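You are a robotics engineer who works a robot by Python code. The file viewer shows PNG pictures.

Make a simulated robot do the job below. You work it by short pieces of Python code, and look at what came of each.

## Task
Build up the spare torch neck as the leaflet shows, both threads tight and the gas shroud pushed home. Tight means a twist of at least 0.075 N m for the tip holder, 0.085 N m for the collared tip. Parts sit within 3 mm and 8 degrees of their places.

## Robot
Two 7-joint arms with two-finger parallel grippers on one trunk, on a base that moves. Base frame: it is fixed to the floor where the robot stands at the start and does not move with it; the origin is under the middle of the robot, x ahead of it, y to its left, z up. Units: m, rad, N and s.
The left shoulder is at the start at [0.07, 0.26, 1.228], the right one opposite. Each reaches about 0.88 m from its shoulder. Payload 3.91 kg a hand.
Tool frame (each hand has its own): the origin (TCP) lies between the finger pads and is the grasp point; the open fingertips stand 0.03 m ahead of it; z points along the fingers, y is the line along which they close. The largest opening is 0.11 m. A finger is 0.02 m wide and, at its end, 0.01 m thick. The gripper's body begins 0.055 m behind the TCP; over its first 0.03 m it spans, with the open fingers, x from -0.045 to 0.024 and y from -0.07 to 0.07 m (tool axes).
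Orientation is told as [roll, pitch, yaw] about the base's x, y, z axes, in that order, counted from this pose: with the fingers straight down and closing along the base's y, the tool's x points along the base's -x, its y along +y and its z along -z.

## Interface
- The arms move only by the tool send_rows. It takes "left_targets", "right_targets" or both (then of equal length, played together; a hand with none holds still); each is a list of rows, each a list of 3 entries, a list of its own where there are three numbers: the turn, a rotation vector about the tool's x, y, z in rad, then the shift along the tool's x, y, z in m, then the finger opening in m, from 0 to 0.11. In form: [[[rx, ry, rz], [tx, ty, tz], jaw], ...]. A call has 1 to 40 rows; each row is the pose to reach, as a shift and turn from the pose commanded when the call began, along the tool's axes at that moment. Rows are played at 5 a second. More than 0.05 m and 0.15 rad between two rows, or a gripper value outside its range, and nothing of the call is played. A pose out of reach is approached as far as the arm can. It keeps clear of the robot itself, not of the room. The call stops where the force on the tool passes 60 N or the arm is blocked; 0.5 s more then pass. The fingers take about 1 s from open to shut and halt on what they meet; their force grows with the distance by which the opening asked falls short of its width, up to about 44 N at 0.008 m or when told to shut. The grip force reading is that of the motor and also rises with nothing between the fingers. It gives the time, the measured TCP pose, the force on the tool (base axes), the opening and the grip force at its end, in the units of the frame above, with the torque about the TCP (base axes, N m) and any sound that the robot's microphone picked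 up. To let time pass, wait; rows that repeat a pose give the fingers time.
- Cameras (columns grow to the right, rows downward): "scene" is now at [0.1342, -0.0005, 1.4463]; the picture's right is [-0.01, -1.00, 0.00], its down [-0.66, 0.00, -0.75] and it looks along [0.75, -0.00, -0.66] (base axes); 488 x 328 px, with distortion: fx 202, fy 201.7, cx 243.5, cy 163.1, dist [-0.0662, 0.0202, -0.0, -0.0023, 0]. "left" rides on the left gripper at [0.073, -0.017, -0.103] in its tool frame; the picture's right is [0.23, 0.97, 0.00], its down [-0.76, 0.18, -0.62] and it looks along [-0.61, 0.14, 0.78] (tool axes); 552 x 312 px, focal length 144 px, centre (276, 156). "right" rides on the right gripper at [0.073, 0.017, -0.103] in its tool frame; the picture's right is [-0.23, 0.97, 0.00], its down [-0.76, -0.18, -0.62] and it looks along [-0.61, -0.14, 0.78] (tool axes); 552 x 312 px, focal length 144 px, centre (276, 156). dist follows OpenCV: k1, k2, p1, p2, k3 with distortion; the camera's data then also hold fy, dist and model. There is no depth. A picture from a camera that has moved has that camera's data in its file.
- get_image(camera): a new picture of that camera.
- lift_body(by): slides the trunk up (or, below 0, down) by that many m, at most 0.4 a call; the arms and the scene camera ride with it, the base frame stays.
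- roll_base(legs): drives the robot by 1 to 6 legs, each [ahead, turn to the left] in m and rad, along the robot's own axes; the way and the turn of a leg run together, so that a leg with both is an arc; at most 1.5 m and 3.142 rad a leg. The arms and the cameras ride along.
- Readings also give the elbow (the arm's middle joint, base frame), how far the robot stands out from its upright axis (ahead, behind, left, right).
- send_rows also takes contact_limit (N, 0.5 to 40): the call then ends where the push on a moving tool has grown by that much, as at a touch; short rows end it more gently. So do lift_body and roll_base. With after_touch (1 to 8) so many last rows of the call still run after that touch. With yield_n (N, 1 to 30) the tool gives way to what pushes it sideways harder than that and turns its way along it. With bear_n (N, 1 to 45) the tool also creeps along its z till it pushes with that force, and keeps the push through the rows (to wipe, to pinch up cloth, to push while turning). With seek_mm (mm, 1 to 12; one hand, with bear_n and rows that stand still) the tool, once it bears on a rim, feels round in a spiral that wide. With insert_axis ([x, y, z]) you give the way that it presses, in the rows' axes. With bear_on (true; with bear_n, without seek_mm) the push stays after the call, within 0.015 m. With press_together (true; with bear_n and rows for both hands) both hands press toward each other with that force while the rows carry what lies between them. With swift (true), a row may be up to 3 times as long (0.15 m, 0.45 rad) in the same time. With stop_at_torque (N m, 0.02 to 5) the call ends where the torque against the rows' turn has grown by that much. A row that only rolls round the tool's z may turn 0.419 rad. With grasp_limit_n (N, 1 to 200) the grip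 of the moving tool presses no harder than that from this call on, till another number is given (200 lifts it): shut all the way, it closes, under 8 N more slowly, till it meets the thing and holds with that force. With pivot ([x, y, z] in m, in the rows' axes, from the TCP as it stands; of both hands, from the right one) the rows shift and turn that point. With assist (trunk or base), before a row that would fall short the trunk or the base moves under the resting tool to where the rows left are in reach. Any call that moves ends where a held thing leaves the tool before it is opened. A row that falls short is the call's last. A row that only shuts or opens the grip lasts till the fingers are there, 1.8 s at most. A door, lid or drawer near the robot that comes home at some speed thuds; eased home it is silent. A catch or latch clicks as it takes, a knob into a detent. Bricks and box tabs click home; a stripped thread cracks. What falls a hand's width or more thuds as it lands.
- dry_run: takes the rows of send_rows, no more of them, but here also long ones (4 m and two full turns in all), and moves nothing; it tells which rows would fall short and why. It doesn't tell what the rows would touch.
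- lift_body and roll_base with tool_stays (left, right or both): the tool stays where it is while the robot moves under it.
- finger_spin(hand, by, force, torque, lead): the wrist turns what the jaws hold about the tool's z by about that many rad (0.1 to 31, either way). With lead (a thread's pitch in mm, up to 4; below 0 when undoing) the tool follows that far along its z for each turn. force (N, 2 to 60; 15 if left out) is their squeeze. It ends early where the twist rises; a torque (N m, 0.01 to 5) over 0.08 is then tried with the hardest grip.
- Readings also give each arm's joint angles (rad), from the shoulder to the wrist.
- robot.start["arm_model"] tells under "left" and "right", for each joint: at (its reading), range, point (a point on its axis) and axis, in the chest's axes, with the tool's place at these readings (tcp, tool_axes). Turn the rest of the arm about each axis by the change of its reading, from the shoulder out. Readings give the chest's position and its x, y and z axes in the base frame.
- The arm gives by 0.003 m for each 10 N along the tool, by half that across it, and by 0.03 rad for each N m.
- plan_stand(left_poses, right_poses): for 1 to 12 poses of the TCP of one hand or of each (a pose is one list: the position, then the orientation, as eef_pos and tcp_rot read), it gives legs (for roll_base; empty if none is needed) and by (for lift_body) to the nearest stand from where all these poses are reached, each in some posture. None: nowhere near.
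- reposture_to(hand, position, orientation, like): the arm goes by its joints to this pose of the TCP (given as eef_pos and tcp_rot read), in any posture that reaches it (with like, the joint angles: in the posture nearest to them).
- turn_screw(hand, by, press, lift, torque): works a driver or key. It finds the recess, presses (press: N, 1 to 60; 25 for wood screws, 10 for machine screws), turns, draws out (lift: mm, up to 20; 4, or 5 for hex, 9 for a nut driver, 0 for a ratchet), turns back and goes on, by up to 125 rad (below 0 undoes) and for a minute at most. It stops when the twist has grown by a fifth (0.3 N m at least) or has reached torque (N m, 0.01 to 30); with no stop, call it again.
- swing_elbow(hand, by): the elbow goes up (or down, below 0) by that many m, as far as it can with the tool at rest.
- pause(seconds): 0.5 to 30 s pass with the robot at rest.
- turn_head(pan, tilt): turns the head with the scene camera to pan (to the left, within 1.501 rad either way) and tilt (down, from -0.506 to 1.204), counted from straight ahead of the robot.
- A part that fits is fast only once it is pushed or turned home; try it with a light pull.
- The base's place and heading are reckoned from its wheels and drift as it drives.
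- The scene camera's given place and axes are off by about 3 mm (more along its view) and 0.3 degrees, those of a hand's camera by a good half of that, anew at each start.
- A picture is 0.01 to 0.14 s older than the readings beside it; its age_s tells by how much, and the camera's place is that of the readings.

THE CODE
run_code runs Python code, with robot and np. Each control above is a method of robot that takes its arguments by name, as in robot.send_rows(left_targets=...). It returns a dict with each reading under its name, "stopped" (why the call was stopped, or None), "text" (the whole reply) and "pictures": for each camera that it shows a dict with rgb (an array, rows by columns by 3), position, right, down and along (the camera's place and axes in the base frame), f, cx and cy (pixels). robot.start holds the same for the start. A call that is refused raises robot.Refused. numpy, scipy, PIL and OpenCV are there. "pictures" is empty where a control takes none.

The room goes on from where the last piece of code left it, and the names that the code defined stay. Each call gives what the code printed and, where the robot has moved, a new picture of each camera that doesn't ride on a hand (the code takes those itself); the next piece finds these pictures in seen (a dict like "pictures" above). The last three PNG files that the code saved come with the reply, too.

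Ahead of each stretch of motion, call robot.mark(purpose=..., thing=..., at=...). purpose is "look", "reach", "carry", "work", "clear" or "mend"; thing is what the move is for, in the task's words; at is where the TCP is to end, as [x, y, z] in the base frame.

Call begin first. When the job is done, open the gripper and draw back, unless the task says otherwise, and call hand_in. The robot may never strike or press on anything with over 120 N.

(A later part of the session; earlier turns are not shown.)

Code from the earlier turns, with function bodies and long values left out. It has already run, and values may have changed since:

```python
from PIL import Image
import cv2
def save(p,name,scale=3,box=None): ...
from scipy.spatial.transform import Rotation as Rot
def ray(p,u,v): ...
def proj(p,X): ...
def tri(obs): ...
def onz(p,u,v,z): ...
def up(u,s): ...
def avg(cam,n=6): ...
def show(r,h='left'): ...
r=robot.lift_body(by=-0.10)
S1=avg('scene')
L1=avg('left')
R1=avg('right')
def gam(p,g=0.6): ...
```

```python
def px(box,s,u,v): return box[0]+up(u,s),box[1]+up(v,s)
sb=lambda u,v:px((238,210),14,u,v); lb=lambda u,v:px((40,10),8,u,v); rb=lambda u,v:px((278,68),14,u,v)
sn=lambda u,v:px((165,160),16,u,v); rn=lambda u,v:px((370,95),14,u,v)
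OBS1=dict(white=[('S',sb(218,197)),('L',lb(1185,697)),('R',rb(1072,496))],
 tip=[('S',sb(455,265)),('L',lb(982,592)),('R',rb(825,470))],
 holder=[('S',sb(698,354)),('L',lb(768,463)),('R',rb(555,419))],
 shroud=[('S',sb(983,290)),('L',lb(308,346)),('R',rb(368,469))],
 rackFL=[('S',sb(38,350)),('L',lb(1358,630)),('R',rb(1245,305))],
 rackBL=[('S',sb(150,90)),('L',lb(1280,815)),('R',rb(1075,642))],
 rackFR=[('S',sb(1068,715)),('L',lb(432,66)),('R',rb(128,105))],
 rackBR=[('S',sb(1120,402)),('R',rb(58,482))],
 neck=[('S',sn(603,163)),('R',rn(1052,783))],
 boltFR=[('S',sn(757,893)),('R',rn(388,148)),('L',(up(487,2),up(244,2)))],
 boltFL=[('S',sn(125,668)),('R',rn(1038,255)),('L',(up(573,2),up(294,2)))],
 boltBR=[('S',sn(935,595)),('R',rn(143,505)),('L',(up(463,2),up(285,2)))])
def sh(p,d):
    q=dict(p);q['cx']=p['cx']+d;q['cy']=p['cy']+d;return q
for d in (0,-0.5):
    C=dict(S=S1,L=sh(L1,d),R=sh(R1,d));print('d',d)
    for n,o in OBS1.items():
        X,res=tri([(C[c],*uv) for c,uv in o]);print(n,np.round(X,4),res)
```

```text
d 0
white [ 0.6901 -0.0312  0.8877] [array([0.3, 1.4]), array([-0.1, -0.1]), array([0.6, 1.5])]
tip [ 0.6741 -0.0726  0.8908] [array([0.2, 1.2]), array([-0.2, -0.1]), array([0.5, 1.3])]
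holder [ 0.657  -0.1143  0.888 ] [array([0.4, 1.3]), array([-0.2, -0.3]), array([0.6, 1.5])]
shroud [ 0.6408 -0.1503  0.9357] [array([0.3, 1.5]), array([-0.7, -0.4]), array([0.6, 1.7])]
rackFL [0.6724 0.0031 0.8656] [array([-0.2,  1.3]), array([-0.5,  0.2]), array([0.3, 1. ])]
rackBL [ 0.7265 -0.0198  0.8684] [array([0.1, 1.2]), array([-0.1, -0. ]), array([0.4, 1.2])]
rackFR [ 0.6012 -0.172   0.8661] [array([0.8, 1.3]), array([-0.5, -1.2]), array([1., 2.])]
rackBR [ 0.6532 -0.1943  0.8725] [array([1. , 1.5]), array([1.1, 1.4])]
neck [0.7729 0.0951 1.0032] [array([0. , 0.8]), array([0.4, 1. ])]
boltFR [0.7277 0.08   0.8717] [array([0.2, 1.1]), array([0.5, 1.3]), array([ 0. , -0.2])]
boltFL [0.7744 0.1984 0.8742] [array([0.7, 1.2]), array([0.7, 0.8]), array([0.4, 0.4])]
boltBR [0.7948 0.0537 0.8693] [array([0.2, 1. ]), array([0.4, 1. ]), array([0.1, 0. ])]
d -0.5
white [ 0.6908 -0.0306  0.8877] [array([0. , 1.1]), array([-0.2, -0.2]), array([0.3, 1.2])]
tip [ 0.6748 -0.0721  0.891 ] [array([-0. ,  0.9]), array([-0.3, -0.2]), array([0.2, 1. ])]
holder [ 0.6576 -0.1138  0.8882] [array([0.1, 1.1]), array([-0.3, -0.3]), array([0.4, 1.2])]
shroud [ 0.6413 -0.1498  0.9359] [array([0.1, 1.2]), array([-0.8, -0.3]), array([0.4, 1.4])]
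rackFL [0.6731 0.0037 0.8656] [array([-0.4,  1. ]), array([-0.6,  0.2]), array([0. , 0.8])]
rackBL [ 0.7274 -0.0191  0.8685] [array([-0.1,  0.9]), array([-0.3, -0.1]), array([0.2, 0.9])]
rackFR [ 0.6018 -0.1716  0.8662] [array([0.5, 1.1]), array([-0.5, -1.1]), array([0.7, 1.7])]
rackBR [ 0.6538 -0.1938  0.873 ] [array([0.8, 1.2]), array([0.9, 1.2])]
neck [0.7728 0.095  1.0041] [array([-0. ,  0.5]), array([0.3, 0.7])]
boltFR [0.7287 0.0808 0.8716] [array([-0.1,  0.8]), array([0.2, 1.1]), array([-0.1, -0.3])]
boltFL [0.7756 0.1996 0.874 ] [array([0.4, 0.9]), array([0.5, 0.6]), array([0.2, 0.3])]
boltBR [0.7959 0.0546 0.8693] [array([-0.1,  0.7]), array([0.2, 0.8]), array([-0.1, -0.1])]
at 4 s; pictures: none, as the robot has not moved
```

```python
robot.mark(purpose='reach',thing='tip holder',at=[0.657,-0.114,0.905])
r=robot.roll_base(legs=[[0.0,-0.5]]); print(r['text']); last=r
S2=avg('scene'); L2=avg('left'); R2=avg('right')
save(gam(S2,.8),'s.png',3);save(gam(L2,.7),'l.png',3);save(R2,'r.png',2)
print({k:v for k,v in L2.items() if k!='rgb'})
```

```text
time_s: 6.1
left_eef_pos: [0.6604, -0.0538, 1.0827]
left_tcp_rot: [-0.002, 0.001, -0.51]
left_force: [0.1, -0.9, -0.6]
left_moment: [0.01, -0.03, 0.02]
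left_opening: 0.11
left_finger_force: 0.1
left_joint angles: [2.391, 0.422, -1.745, 2.29, -1.169, 0.667, -2.772]
left_elbow: [0.7435, 0.183, 1.3871]
right_eef_pos: [0.4711, -0.3354, 1.1205]
right_tcp_rot: [0.003, -0.001, -0.51]
right_force: [-0.7, 0.3, 0.1]
right_moment: [0.0, 0.0, -0.02]
right_opening: 0.11
right_finger_force: 0.1
right_joint angles: [2.478, 0.597, -1.658, 2.37, -1.276, 0.819, -2.843]
right_elbow: [0.2981, -0.5246, 1.386]
trunk travel left (down, up): [-0.638, 0.302]
robot x, y, heading: [0.2762, 0.0031, -0.508]
stands out: [0.412, 0.284, 0.456, 0.514]
chest position: [0.2774, -0.0015, 1.1281]
chest axes: [[0.8727, -0.4883, -0.0001], [0.4883, 0.8727, 0.0003], [0.0, -0.0003, 1.0]]
head pan, tilt: [-0.005, 0.724]
{'position': array([ 0.5887, -0.0324,  1.1859]), 'right': array([2.762e-01, 9.611e-01, 8.000e-04]), 'down': array([ 0.7513, -0.2164,  0.6233]), 'along': array([ 0.5992, -0.1714, -0.782 ]), 'f': 143.9, 'cx': 276.0, 'cy': 156.0, 'age_s': 0.035}
at 6 s; pictures: scene, s.png, l.png, r.png
```

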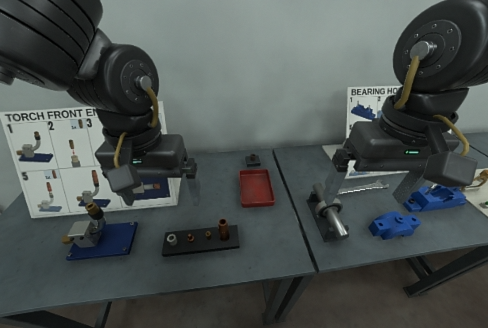

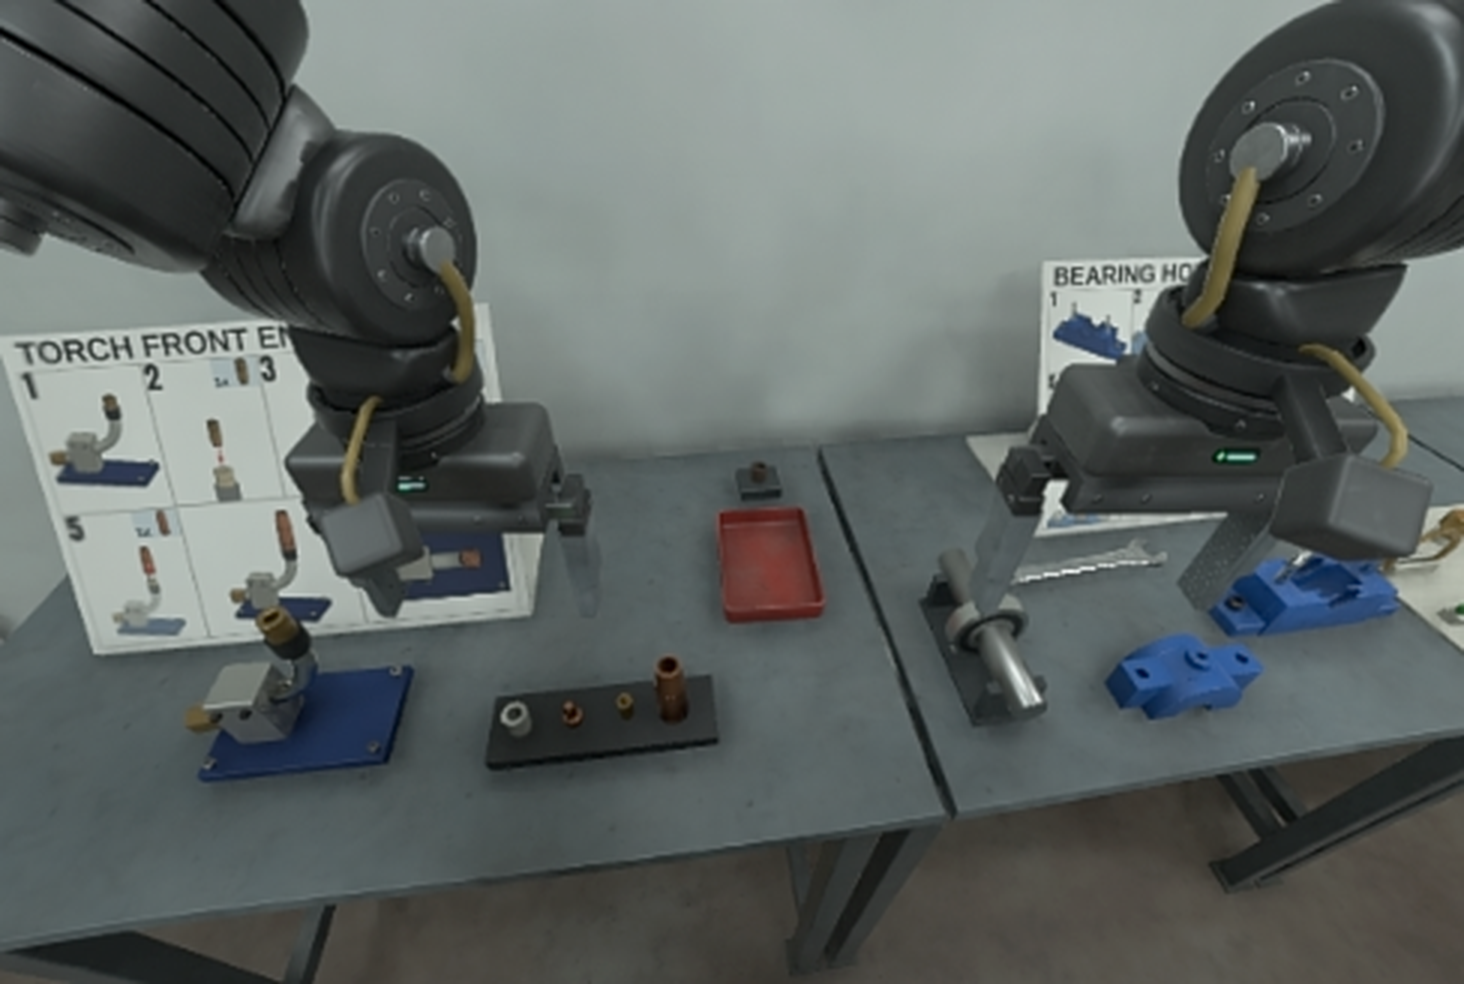

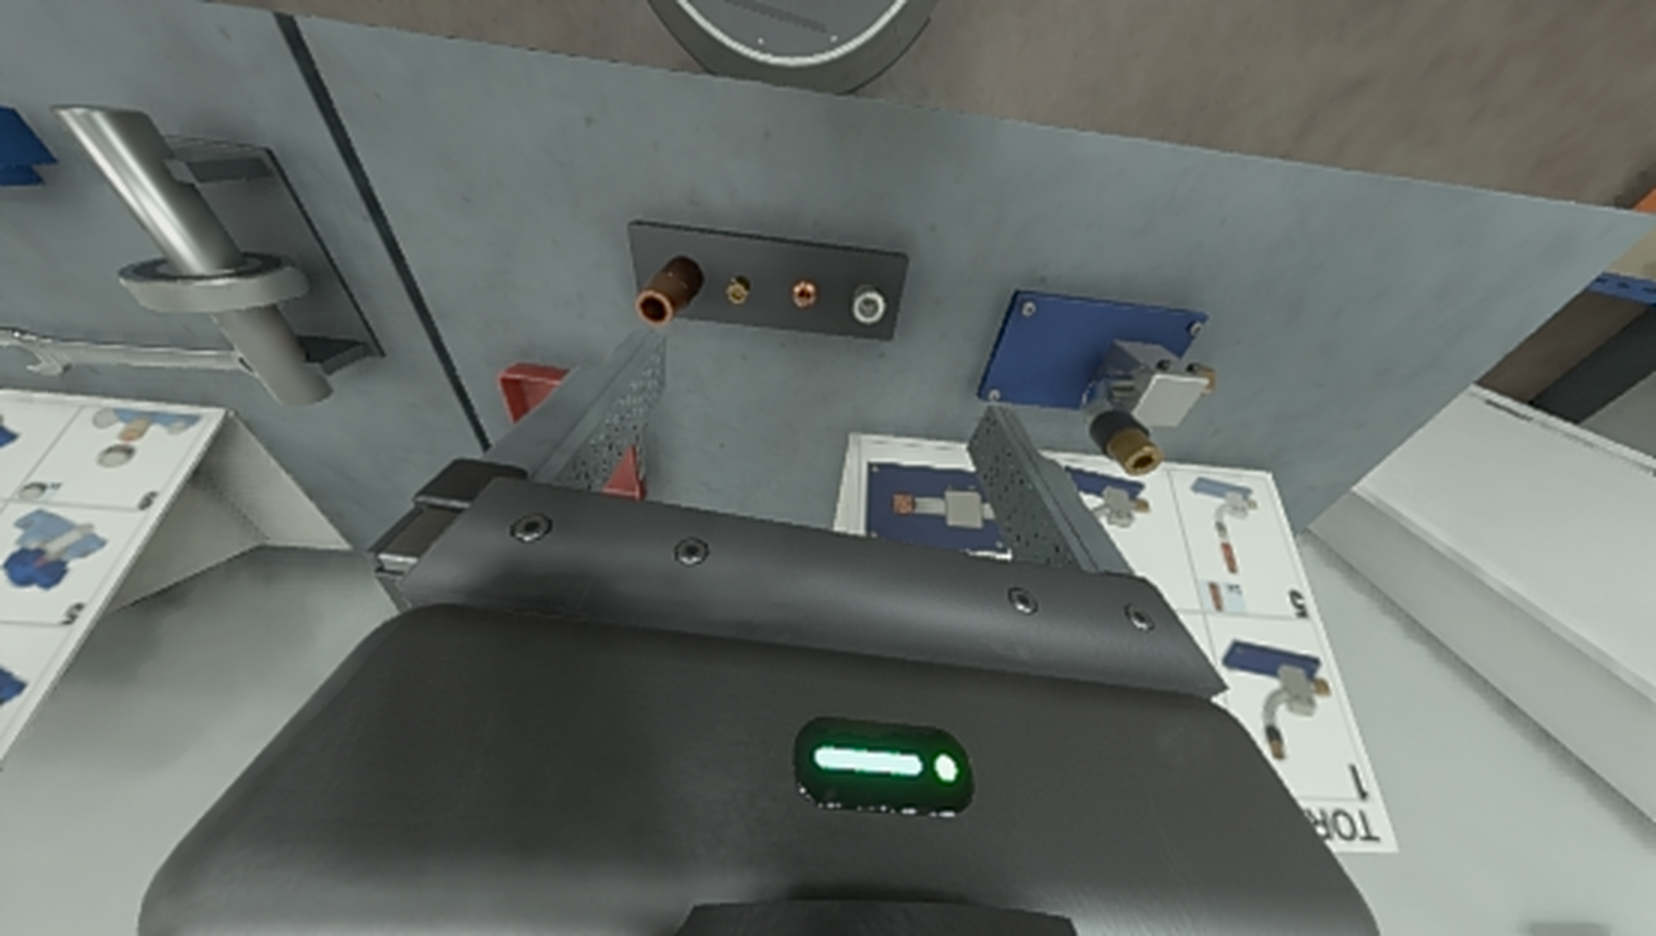

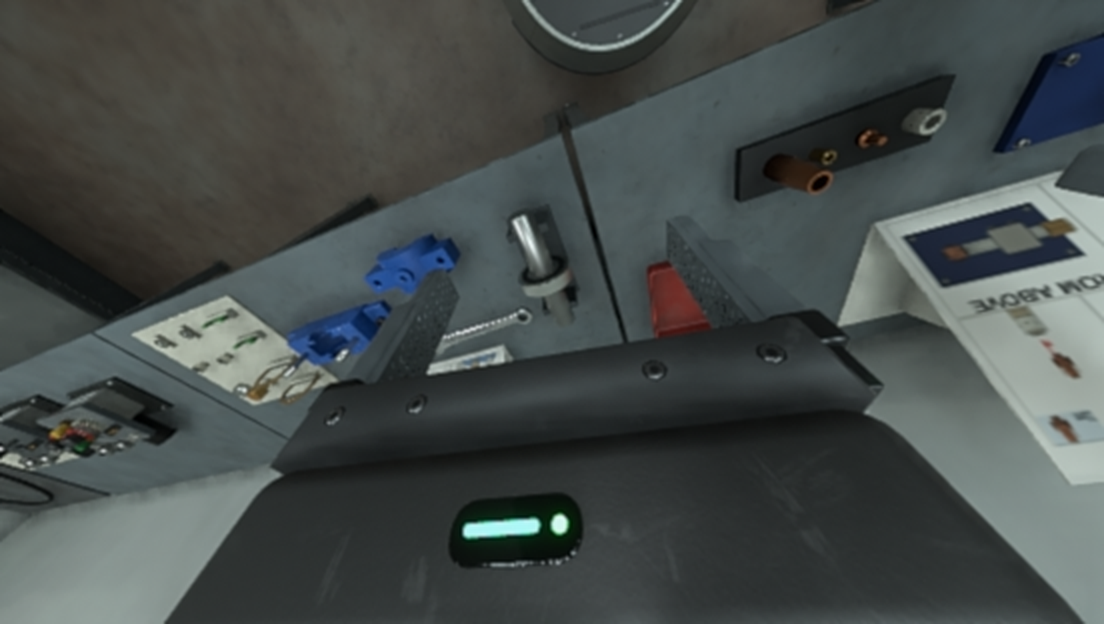

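```python
from scipy.optimize import least_squares
from scipy.ndimage import gaussian_filter
def rays_grid(p,box,ss=4):
    us=box[0]+(np.arange((box[2]-box[0])*ss)+.5)/ss-.5; vs=box[1]+(np.arange((box[3]-box[1])*ss)+.5)/ss-.5
    U,V=np.meshgrid(us,vs)
    if p.get('dist') is not None:
        K=np.array([[p['f'],0,p['cx']],[0,p.get('fy',p['f']),p['cy']],[0,0,1]])
        xy=cv2.undistortPointsIter(np.stack([U,V],-1).reshape(-1,1,2),K,np.array(p['dist']),None,None,(3,30,1e-9)).reshape(*U.shape,2)
        x,y=xy[...,0],xy[...,1]
    else: x,y=(U-p['cx'])/p['f'],(V-p['cy'])/p['f']
    return p['along']+x[...,None]*p['right']+y[...,None]*p['down']
def ringfit(p,X,ri,ro,h,blur=0.5,free_r=True,margin=1.35,ss=4,dbg=False):
    X=np.array(X,float);o=np.array(p['position'])
    th=np.linspace(0,6.283,24);c=proj(p,X+np.stack([np.cos(th),np.sin(th),0*th],1)*ro*1.8)
    box=[int(c[:,0].min())-2,int(c[:,1].min())-2,int(c[:,0].max())+4,int(c[:,1].max())+4]
    box=[max(box[0],0),max(box[1],0),min(box[2],p['rgb'].shape[1]),min(box[3],p['rgb'].shape[0])]
    D=rays_grid(p,box,ss);im=p['rgb'][box[1]:box[3],box[0]:box[2]].astype(float)
    P0=(o+D*((X[2]-o[2])/D[...,2:3]))[...,:2];P1=(o+D*((X[2]-h-o[2])/D[...,2:3]))[...,:2]
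    e=np.linalg.norm(X-o)/p['f']/ss*0.6
    sg=lambda a:np.clip(a/e*.5+.5,0,1)
    dn=lambda m:gaussian_filter(m,blur*ss).reshape(im.shape[0],ss,im.shape[1],ss).mean((1,3))
    q=np.array([X[0],X[1],ri,ro])*1000
    for it in range(3):
        W=dn(sg(max(ro*margin,ro+1.5*e*ss/.6)-np.linalg.norm(P0-q[:2]/1000,axis=-1))).ravel()
        def f(q,ret=False):
            c=q[:2]/1000;a,b=(q[2:]/1000 if free_r else (ri,ro))
            A=P0-c;r0=np.linalg.norm(A,axis=-1);B=P1-P0
            t=np.clip(-(A*B).sum(-1)/(B*B).sum(-1),0,1);rm=np.linalg.norm(A+t[...,None]*B,axis=-1)
            hole=sg(a-r0);top=sg(b-r0);sil=sg(b-rm)
            M=np.stack([dn(m).ravel() for m in (hole,top-hole,sil-top,1-sil,(1-sil)*A[...,0]/ro,(1-sil)*A[...,1]/ro)],1)
            co=np.linalg.lstsq(M*W[:,None],im.reshape(-1,3)*W[:,None],rcond=None)[0]
            if ret: return (M@co).reshape(im.shape)
            return np.r_[((M@co-im.reshape(-1,3))*W[:,None]).ravel(),(q[2:]-np.array([ri,ro])*1000)*10]
        q=least_squares(f,q,diff_step=None,x_scale=1.0,jac=lambda q:np.stack([(f(q+d)-f(q-d))/.1 for d in np.eye(4)*.05],1),max_nfev=20).x
    Y=np.array([q[0]/1000,q[1]/1000,X[2]])
    if dbg: return Y,q[2:],proj(p,Y)[0],np.hstack([im,f(q,True)]).clip(0,255).astype(np.uint8)
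    return Y,q[2:],proj(p,Y)[0]
PARTS=dict(white=([0.6908,-0.0306,0.888],.0065,.011,.02),holder=([0.6576,-0.1138,0.888],.0035,.0065,.02),shroud=([0.6413,-0.1498,0.936],.008,.0105,.06),neck=([0.7728,0.095,1.004],.005,.0105,.025))
for nm,p,bl in (('S2',S2,.5),('L2',sh(L2,-.5),.35),('R2',sh(R2,-.5),.7),('S1',S1,.5),('L1',sh(L1,-.5),.35),('R1',sh(R1,-.5),.7)):
    for n,(X,ri,ro,h) in PARTS.items():
        if n=='neck' and nm in('R2','L1'): continue
        Y,rr,uv=ringfit(p,X,ri,ro,h,bl);print(nm,n,np.round(Y,4),np.round(rr,2),np.round(uv,2))
save(gam(L2),'a.png',12,(320,90,412,165));save(gam(L2),'b.png',12,(205,68,307,120));save(gam(S2),'c.png',12,(55,195,145,265))
```

```text
S2 white [ 0.6933 -0.033   0.888 ] [ 6.39 10.15] [170.9  237.41]
S2 holder [ 0.6605 -0.1157  0.888 ] [4.   5.94] [207.47 233.21]
S2 shroud [ 0.6442 -0.1521  0.936 ] [ 7.53 10.49] [222.21 221.29]
S2 neck [0.7732 0.0924 1.004 ] [ 4.78 10.09] [ 89.87 205.44]
L2 white [ 0.6906 -0.0324  0.888 ] [ 7.21 10.05] [289.16 102.11]
L2 holder [ 0.6574 -0.1149  0.888 ] [5.23 5.41] [245.25  97.49]
L2 shroud [ 0.641  -0.1509  0.936 ] [ 7.42 10.17] [217.45 102.61]
L2 neck [0.7706 0.0906 1.004 ] [4.68 9.49] [380.72 153.43]
R2 white [ 0.6891 -0.0298  0.888 ] [ 6.18 10.42] [465.79  60.66]
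R2 holder [ 0.6568 -0.1116  0.888 ] [4.31 5.83] [414.32  78.48]
R2 shroud [ 0.6405 -0.1481  0.936 ] [ 7.4  10.15] [409.49  91.1 ]
S1 white [ 0.6937 -0.0308  0.888 ] [6.46 9.9 ] [253.16 223.67]
S1 holder [ 0.6569 -0.1141  0.888 ] [3.84 5.45] [287.71 236.2 ]
S1 shroud [ 0.6442 -0.1503  0.936 ] [ 7.4  10.01] [307.75 230.33]
S1 neck [0.7741 0.0949 1.004 ] [4.99 9.68] [202.36 169.92]
L1 white [ 0.6914 -0.0303  0.888 ] [ 6.52 10.06] [187.59  96.91]
L1 holder [ 0.6583 -0.1138  0.888 ] [4.26 6.08] [135.41  67.55]
L1 shroud [ 0.6421 -0.1493  0.936 ] [7.57 9.81] [78.03 53.26]
R1 white [ 0.6883 -0.0312  0.888 ] [ 6.49 10.72] [354.31 103.22]
R1 holder [ 0.6547 -0.1141  0.888 ] [3.45 7.01] [317.3   97.42]
R1 shroud [ 0.6387 -0.1502  0.936 ] [ 6.96 10.26] [303.88 101.24]
R1 neck [0.7715 0.0916 1.004 ] [ 3.65 11.83] [443.17 150.92]
at 6 s; pictures: a.png, b.png, c.png
```

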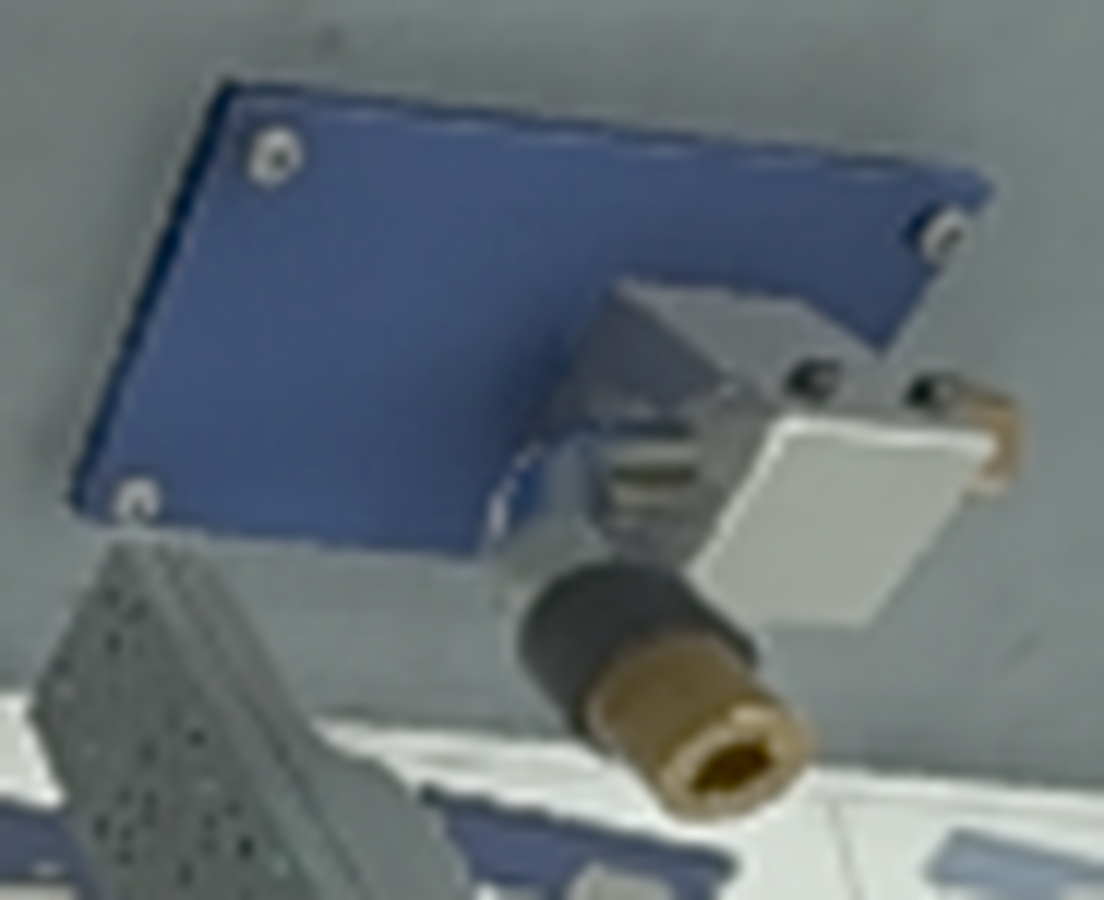

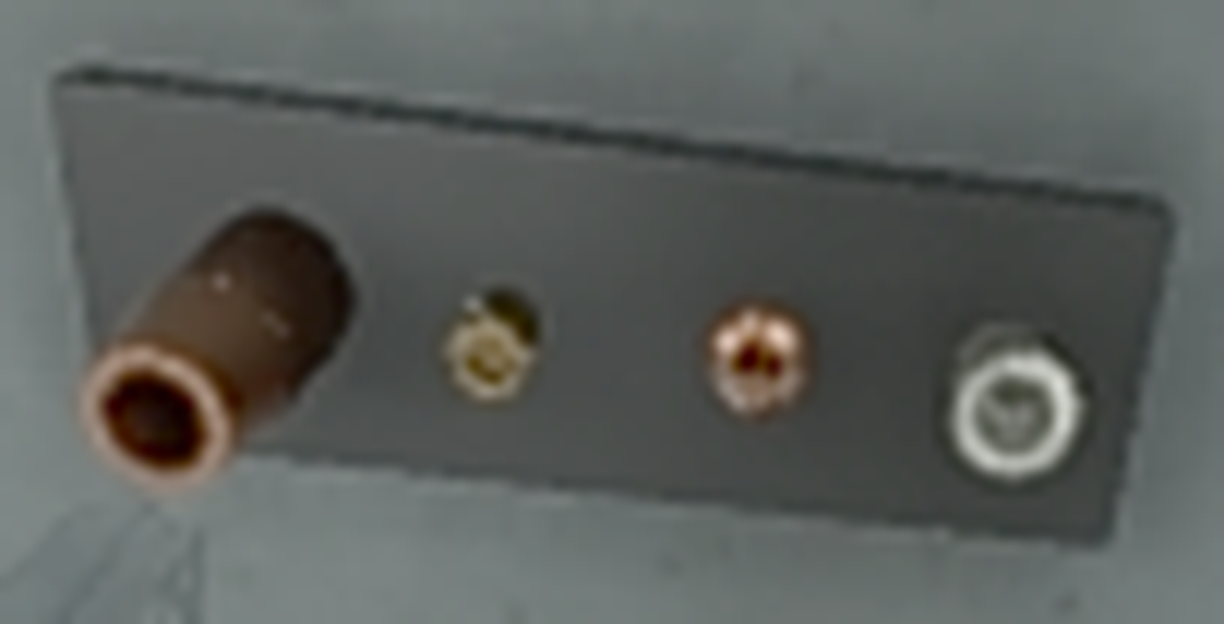

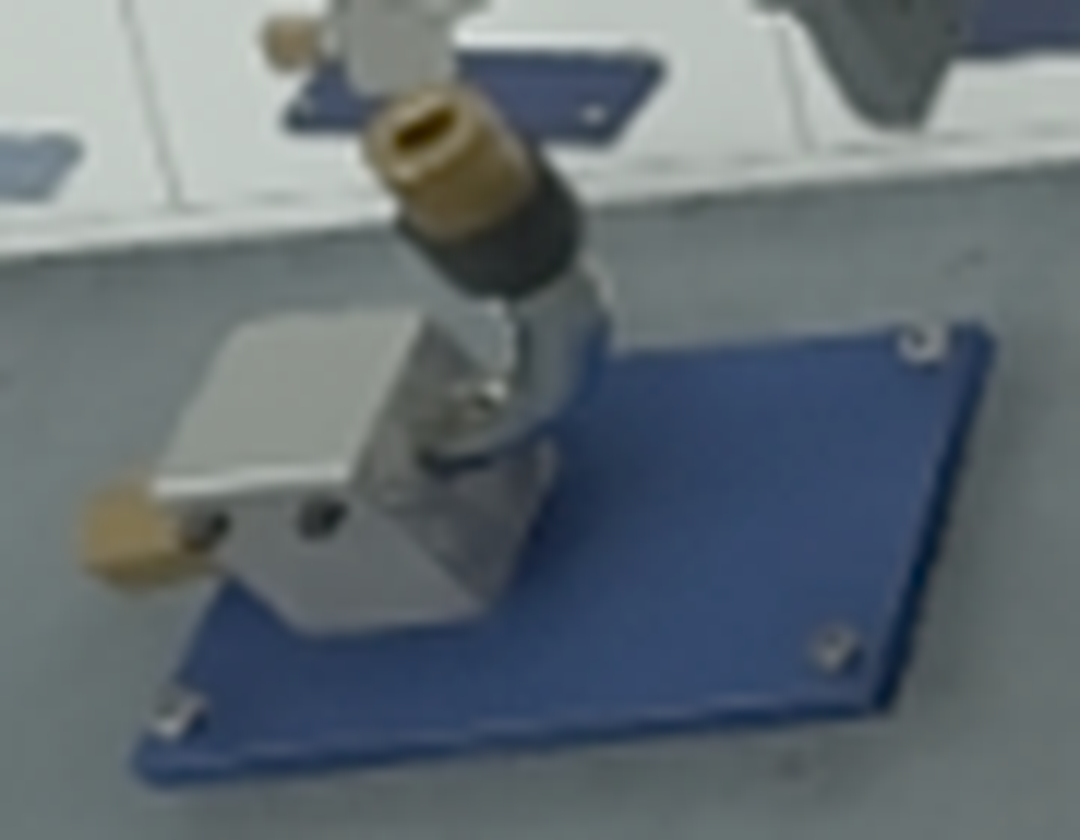

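```python
D0=np.diag([-1.,1,-1])
def Rm(rpy): return Rot.from_euler('xyz',rpy).as_matrix()@D0
def pose(r=None):
    r=r or last; return np.array(r['left_eef_pos']),Rm(r['left_tcp_rot'])
JAW=[0.11]
def rows_path(pts,rpy,jaw=None,vmax=0.035,wmax=0.13,n=None,jaw_span=(0,1),rot_span=(0,1)):
    # smooth path from the measured pose through pts (corners rounded)
    p0,R0_=pose();P=np.vstack([p0]+[np.array(q,float) for q in pts])
    for k in range(3 if len(P)>2 else 0):
        Q=[P[0]]
        for i in range(1,len(P)-1):
            a,b=P[i-1]-P[i],P[i+1]-P[i];m=min(np.linalg.norm(a),np.linalg.norm(b))*.3
            Q+=[P[i]+a/np.linalg.norm(a)*m,P[i]+b/np.linalg.norm(b)*m]
        P=np.array(Q+[P[-1]])
    s=np.r_[0,np.cumsum(np.linalg.norm(np.diff(P,axis=0),axis=1))]
    rv=Rot.from_matrix(R0_.T@Rm(rpy)).as_rotvec() if rpy is not None else np.zeros(3)
    n=n or int(max(2,np.ceil(1.3*s[-1]/vmax),np.ceil(1.3*np.linalg.norm(rv)/wmax/(rot_span[1]-rot_span[0]))))
    jaw=JAW[0] if jaw is None else jaw;rows=[]
    for i in range(1,n+1):
        t=i/n;t=0.4*t+0.6*(3*t*t-2*t**3)
        p=np.array([np.interp(t*s[-1],s,P[:,k]) for k in range(3)])
        tj=np.clip((t-jaw_span[0])/(jaw_span[1]-jaw_span[0]),0,1);tr=np.clip((t-rot_span[0])/(rot_span[1]-rot_span[0]),0,1)
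        rows.append([(rv*tr).tolist(),(R0_.T@(p-p0)).tolist(),float(JAW[0]+(jaw-JAW[0])*tj)])
    return rows
def brief(r):
    print('\n'.join(l for l in r['text'].split('\n') if not l.startswith(('right_','stands out','chest axes','head pan','trunk travel','robot x'))))
def send(rows,**k):
    global last
    last=robot.send_rows(left_targets=rows,**k);JAW[0]=rows[-1][2];brief(last);return last
VIEWS={}
def snap(name,n=5):
    p=sh(avg('left',n),-.5);p['tcp'],p['R']=pose();p['open']=last['left_opening'];VIEWS[name]=p;return p
q=sh(L2,-.5);q['tcp'],q['R']=pose();q['open']=.11;VIEWS['L2']=q
rows=rows_path([[0.6574,-0.1145,0.99]],[0,0,0.55],0.03)
d=robot.dry_run(left_targets=rows);print(len(rows),d['text'])
```

```text
11 every row is in reach
at 6 s; pictures: scene
```

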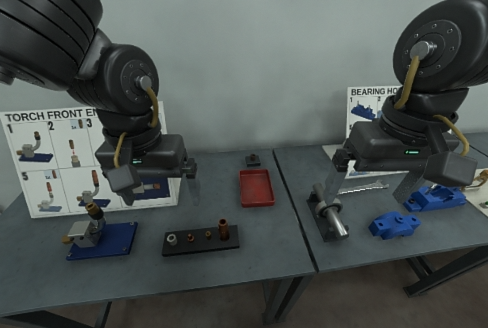

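```python
send(rows)
L3=snap('L3');S3=avg('scene')
save(gam(L3,.7),'l.png',3);save(gam(S3,.7),'s.png',6,(110,100,300,270))
```

```text
time_s: 8.8
left_eef_pos: [0.659, -0.1129, 0.9905]
left_tcp_rot: [-0.001, -0.004, 0.549]
left_force: [0.5, 1.0, 0.5]
left_moment: [-0.04, -0.01, -0.02]
left_opening: 0.0297
left_finger_force: 0.0
left_joint angles: [2.155, 0.237, -1.813, 2.211, -1.148, 0.394, -1.663]
left_elbow: [0.7692, 0.089, 1.3286]
left joints allow a turn about the tool's z of: [1.222, -4.538]
chest position: [0.2768, -0.0015, 1.1274]
at 9 s; pictures: scene, l.png, s.png
```

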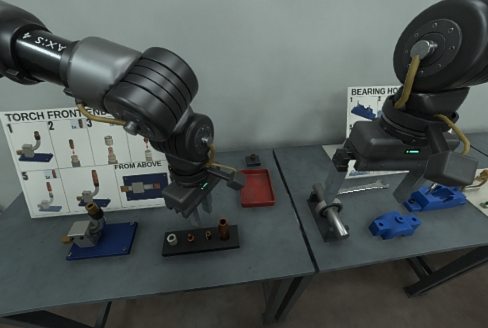

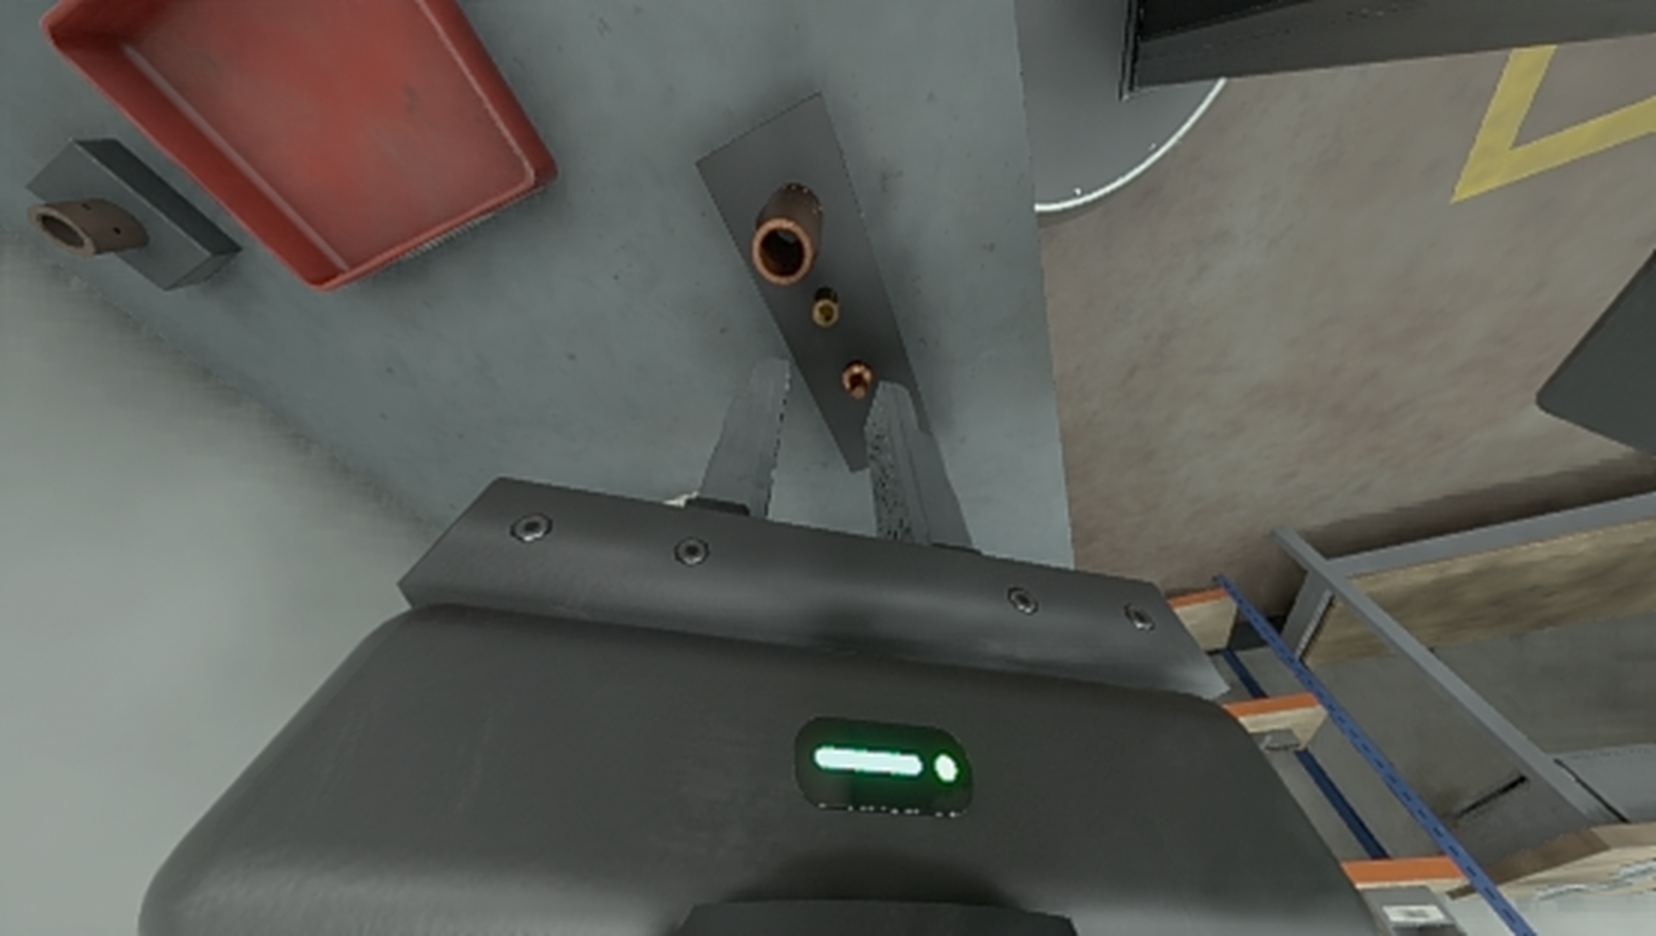

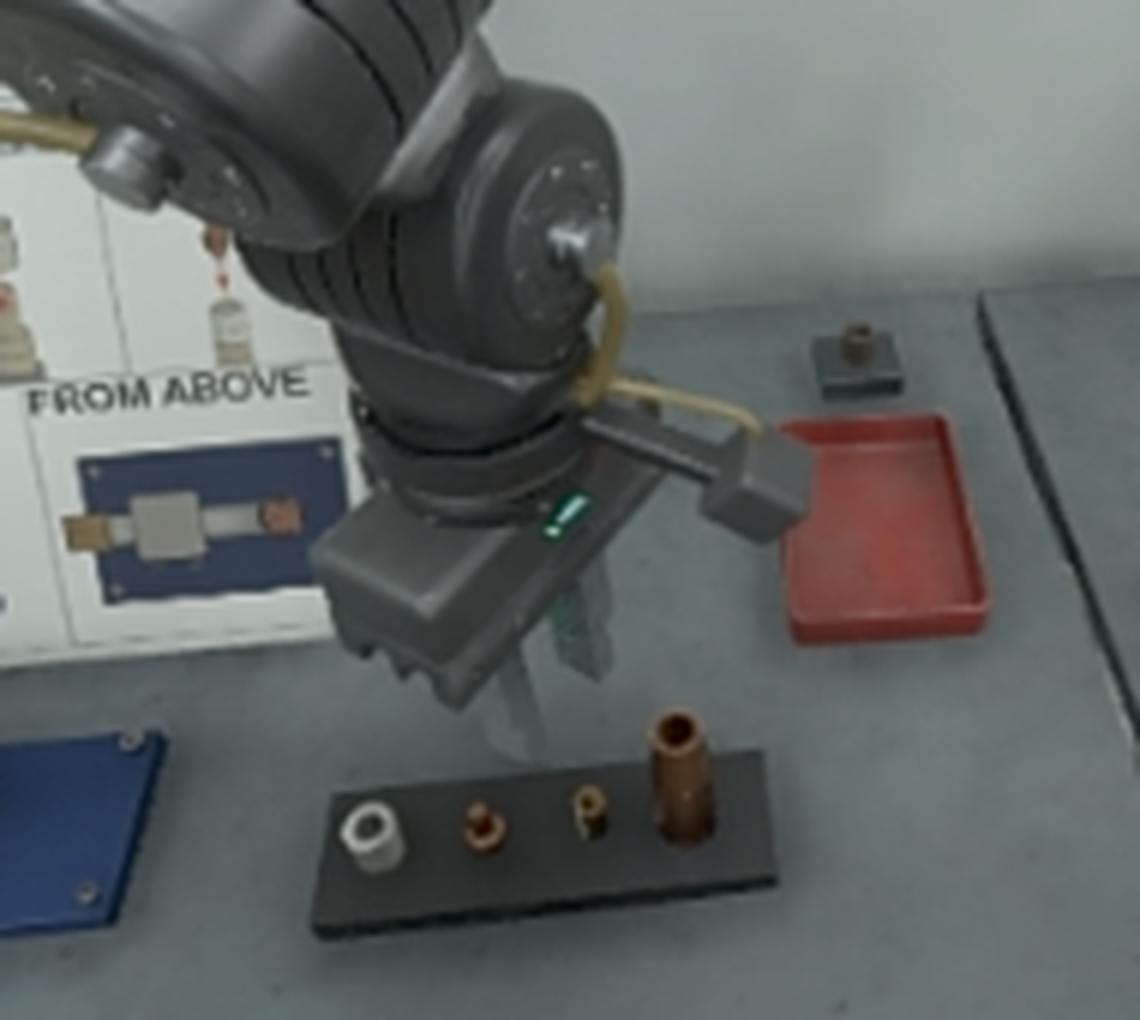

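```python
for n in ('holder','shroud'):
    X,ri,ro,h=PARTS[n];Y,rr,uv=ringfit(L3,X,ri,ro,h,.35);print(n,np.round(Y,4),np.round(rr,2),np.round(uv,2))
    Y2,rr,uv2=ringfit(VIEWS['L2'],X,ri,ro,h,.35);print('  tri',tri([(L3,*uv),(VIEWS['L2'],*uv2)]))
for k,p in VIEWS.items(): print(k,p['R'].T@(p['position']-p['tcp']),p['R'].T@p['right'],p['R'].T@p['down'],p['R'].T@p['along'])
def overlay(p,box,s,curves,name,g=.6):
    im=gam(p,g)[box[1]:box[3],box[0]:box[2]]
    im=np.array(Image.fromarray(im).resize((im.shape[1]*s,im.shape[0]*s),Image.BICUBIC))
    for c,col in curves:
        uv=(proj(p,np.array(c))-box[:2]+.5)*s-.5
        cv2.polylines(im,[np.round(uv*16).astype(np.int32)],False,col,1,cv2.LINE_AA,4)
    if name: Image.fromarray(im).save(name)
    return im
def circ(X,r):
    th=np.linspace(0,2*np.pi,49);return np.array(X)+r*np.stack([np.cos(th),np.sin(th),0*th],1)
def fingers(p):
    out=[]
    for sg in(-1,1):
        y=sg*p['open']/2
        out.append((p['tcp']+np.array([[.01,y,-.03],[.01,y,.03],[-.01,y,.03],[-.01,y,-.03]])@p['R'].T,(255,0,0)))
        out.append((p['tcp']+np.array([[.01,y,.03],[.01,y+sg*.01,.03]])@p['R'].T,(255,0,0)))
    return out
overlay(L3,(225,55,330,185),9,fingers(L3),'a.png')
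overlay(VIEWS['L2'],(170,100,380,200),7,fingers(VIEWS['L2']),'b.png')
save(gam(S3,.8),'c.png',9,(0,105,165,225))
```

```text
holder [ 0.654  -0.1157  0.888 ] [2.18 6.79] [277.79 102.54]
  tri (array([ 0.65600278, -0.11518819,  0.8865818 ]), [array([-0.8,  0.9]), array([-0.3, -0.9])])
shroud [ 0.6423 -0.153   0.936 ] [7.7  9.77] [260.23  83.93]
  tri (array([ 0.64242417, -0.15269841,  0.93237818]), [array([ 0.4, -0.5]), array([0.2, 0.4])])
L2 [ 0.07312594 -0.0165318  -0.10309407] [ 0.2281358   0.97362621 -0.00251912] [-0.76071082  0.17665718 -0.62441559] [-0.60740379  0.1444899   0.78110557]
L3 [ 0.07174177 -0.01821219 -0.10296963] [ 2.26368412e-01  9.74066733e-01 -1.79531535e-04] [-0.76178073  0.17683507 -0.62313502] [-0.6070263   0.1412229   0.78209352]
at 9 s; pictures: a.png, b.png, c.png
```

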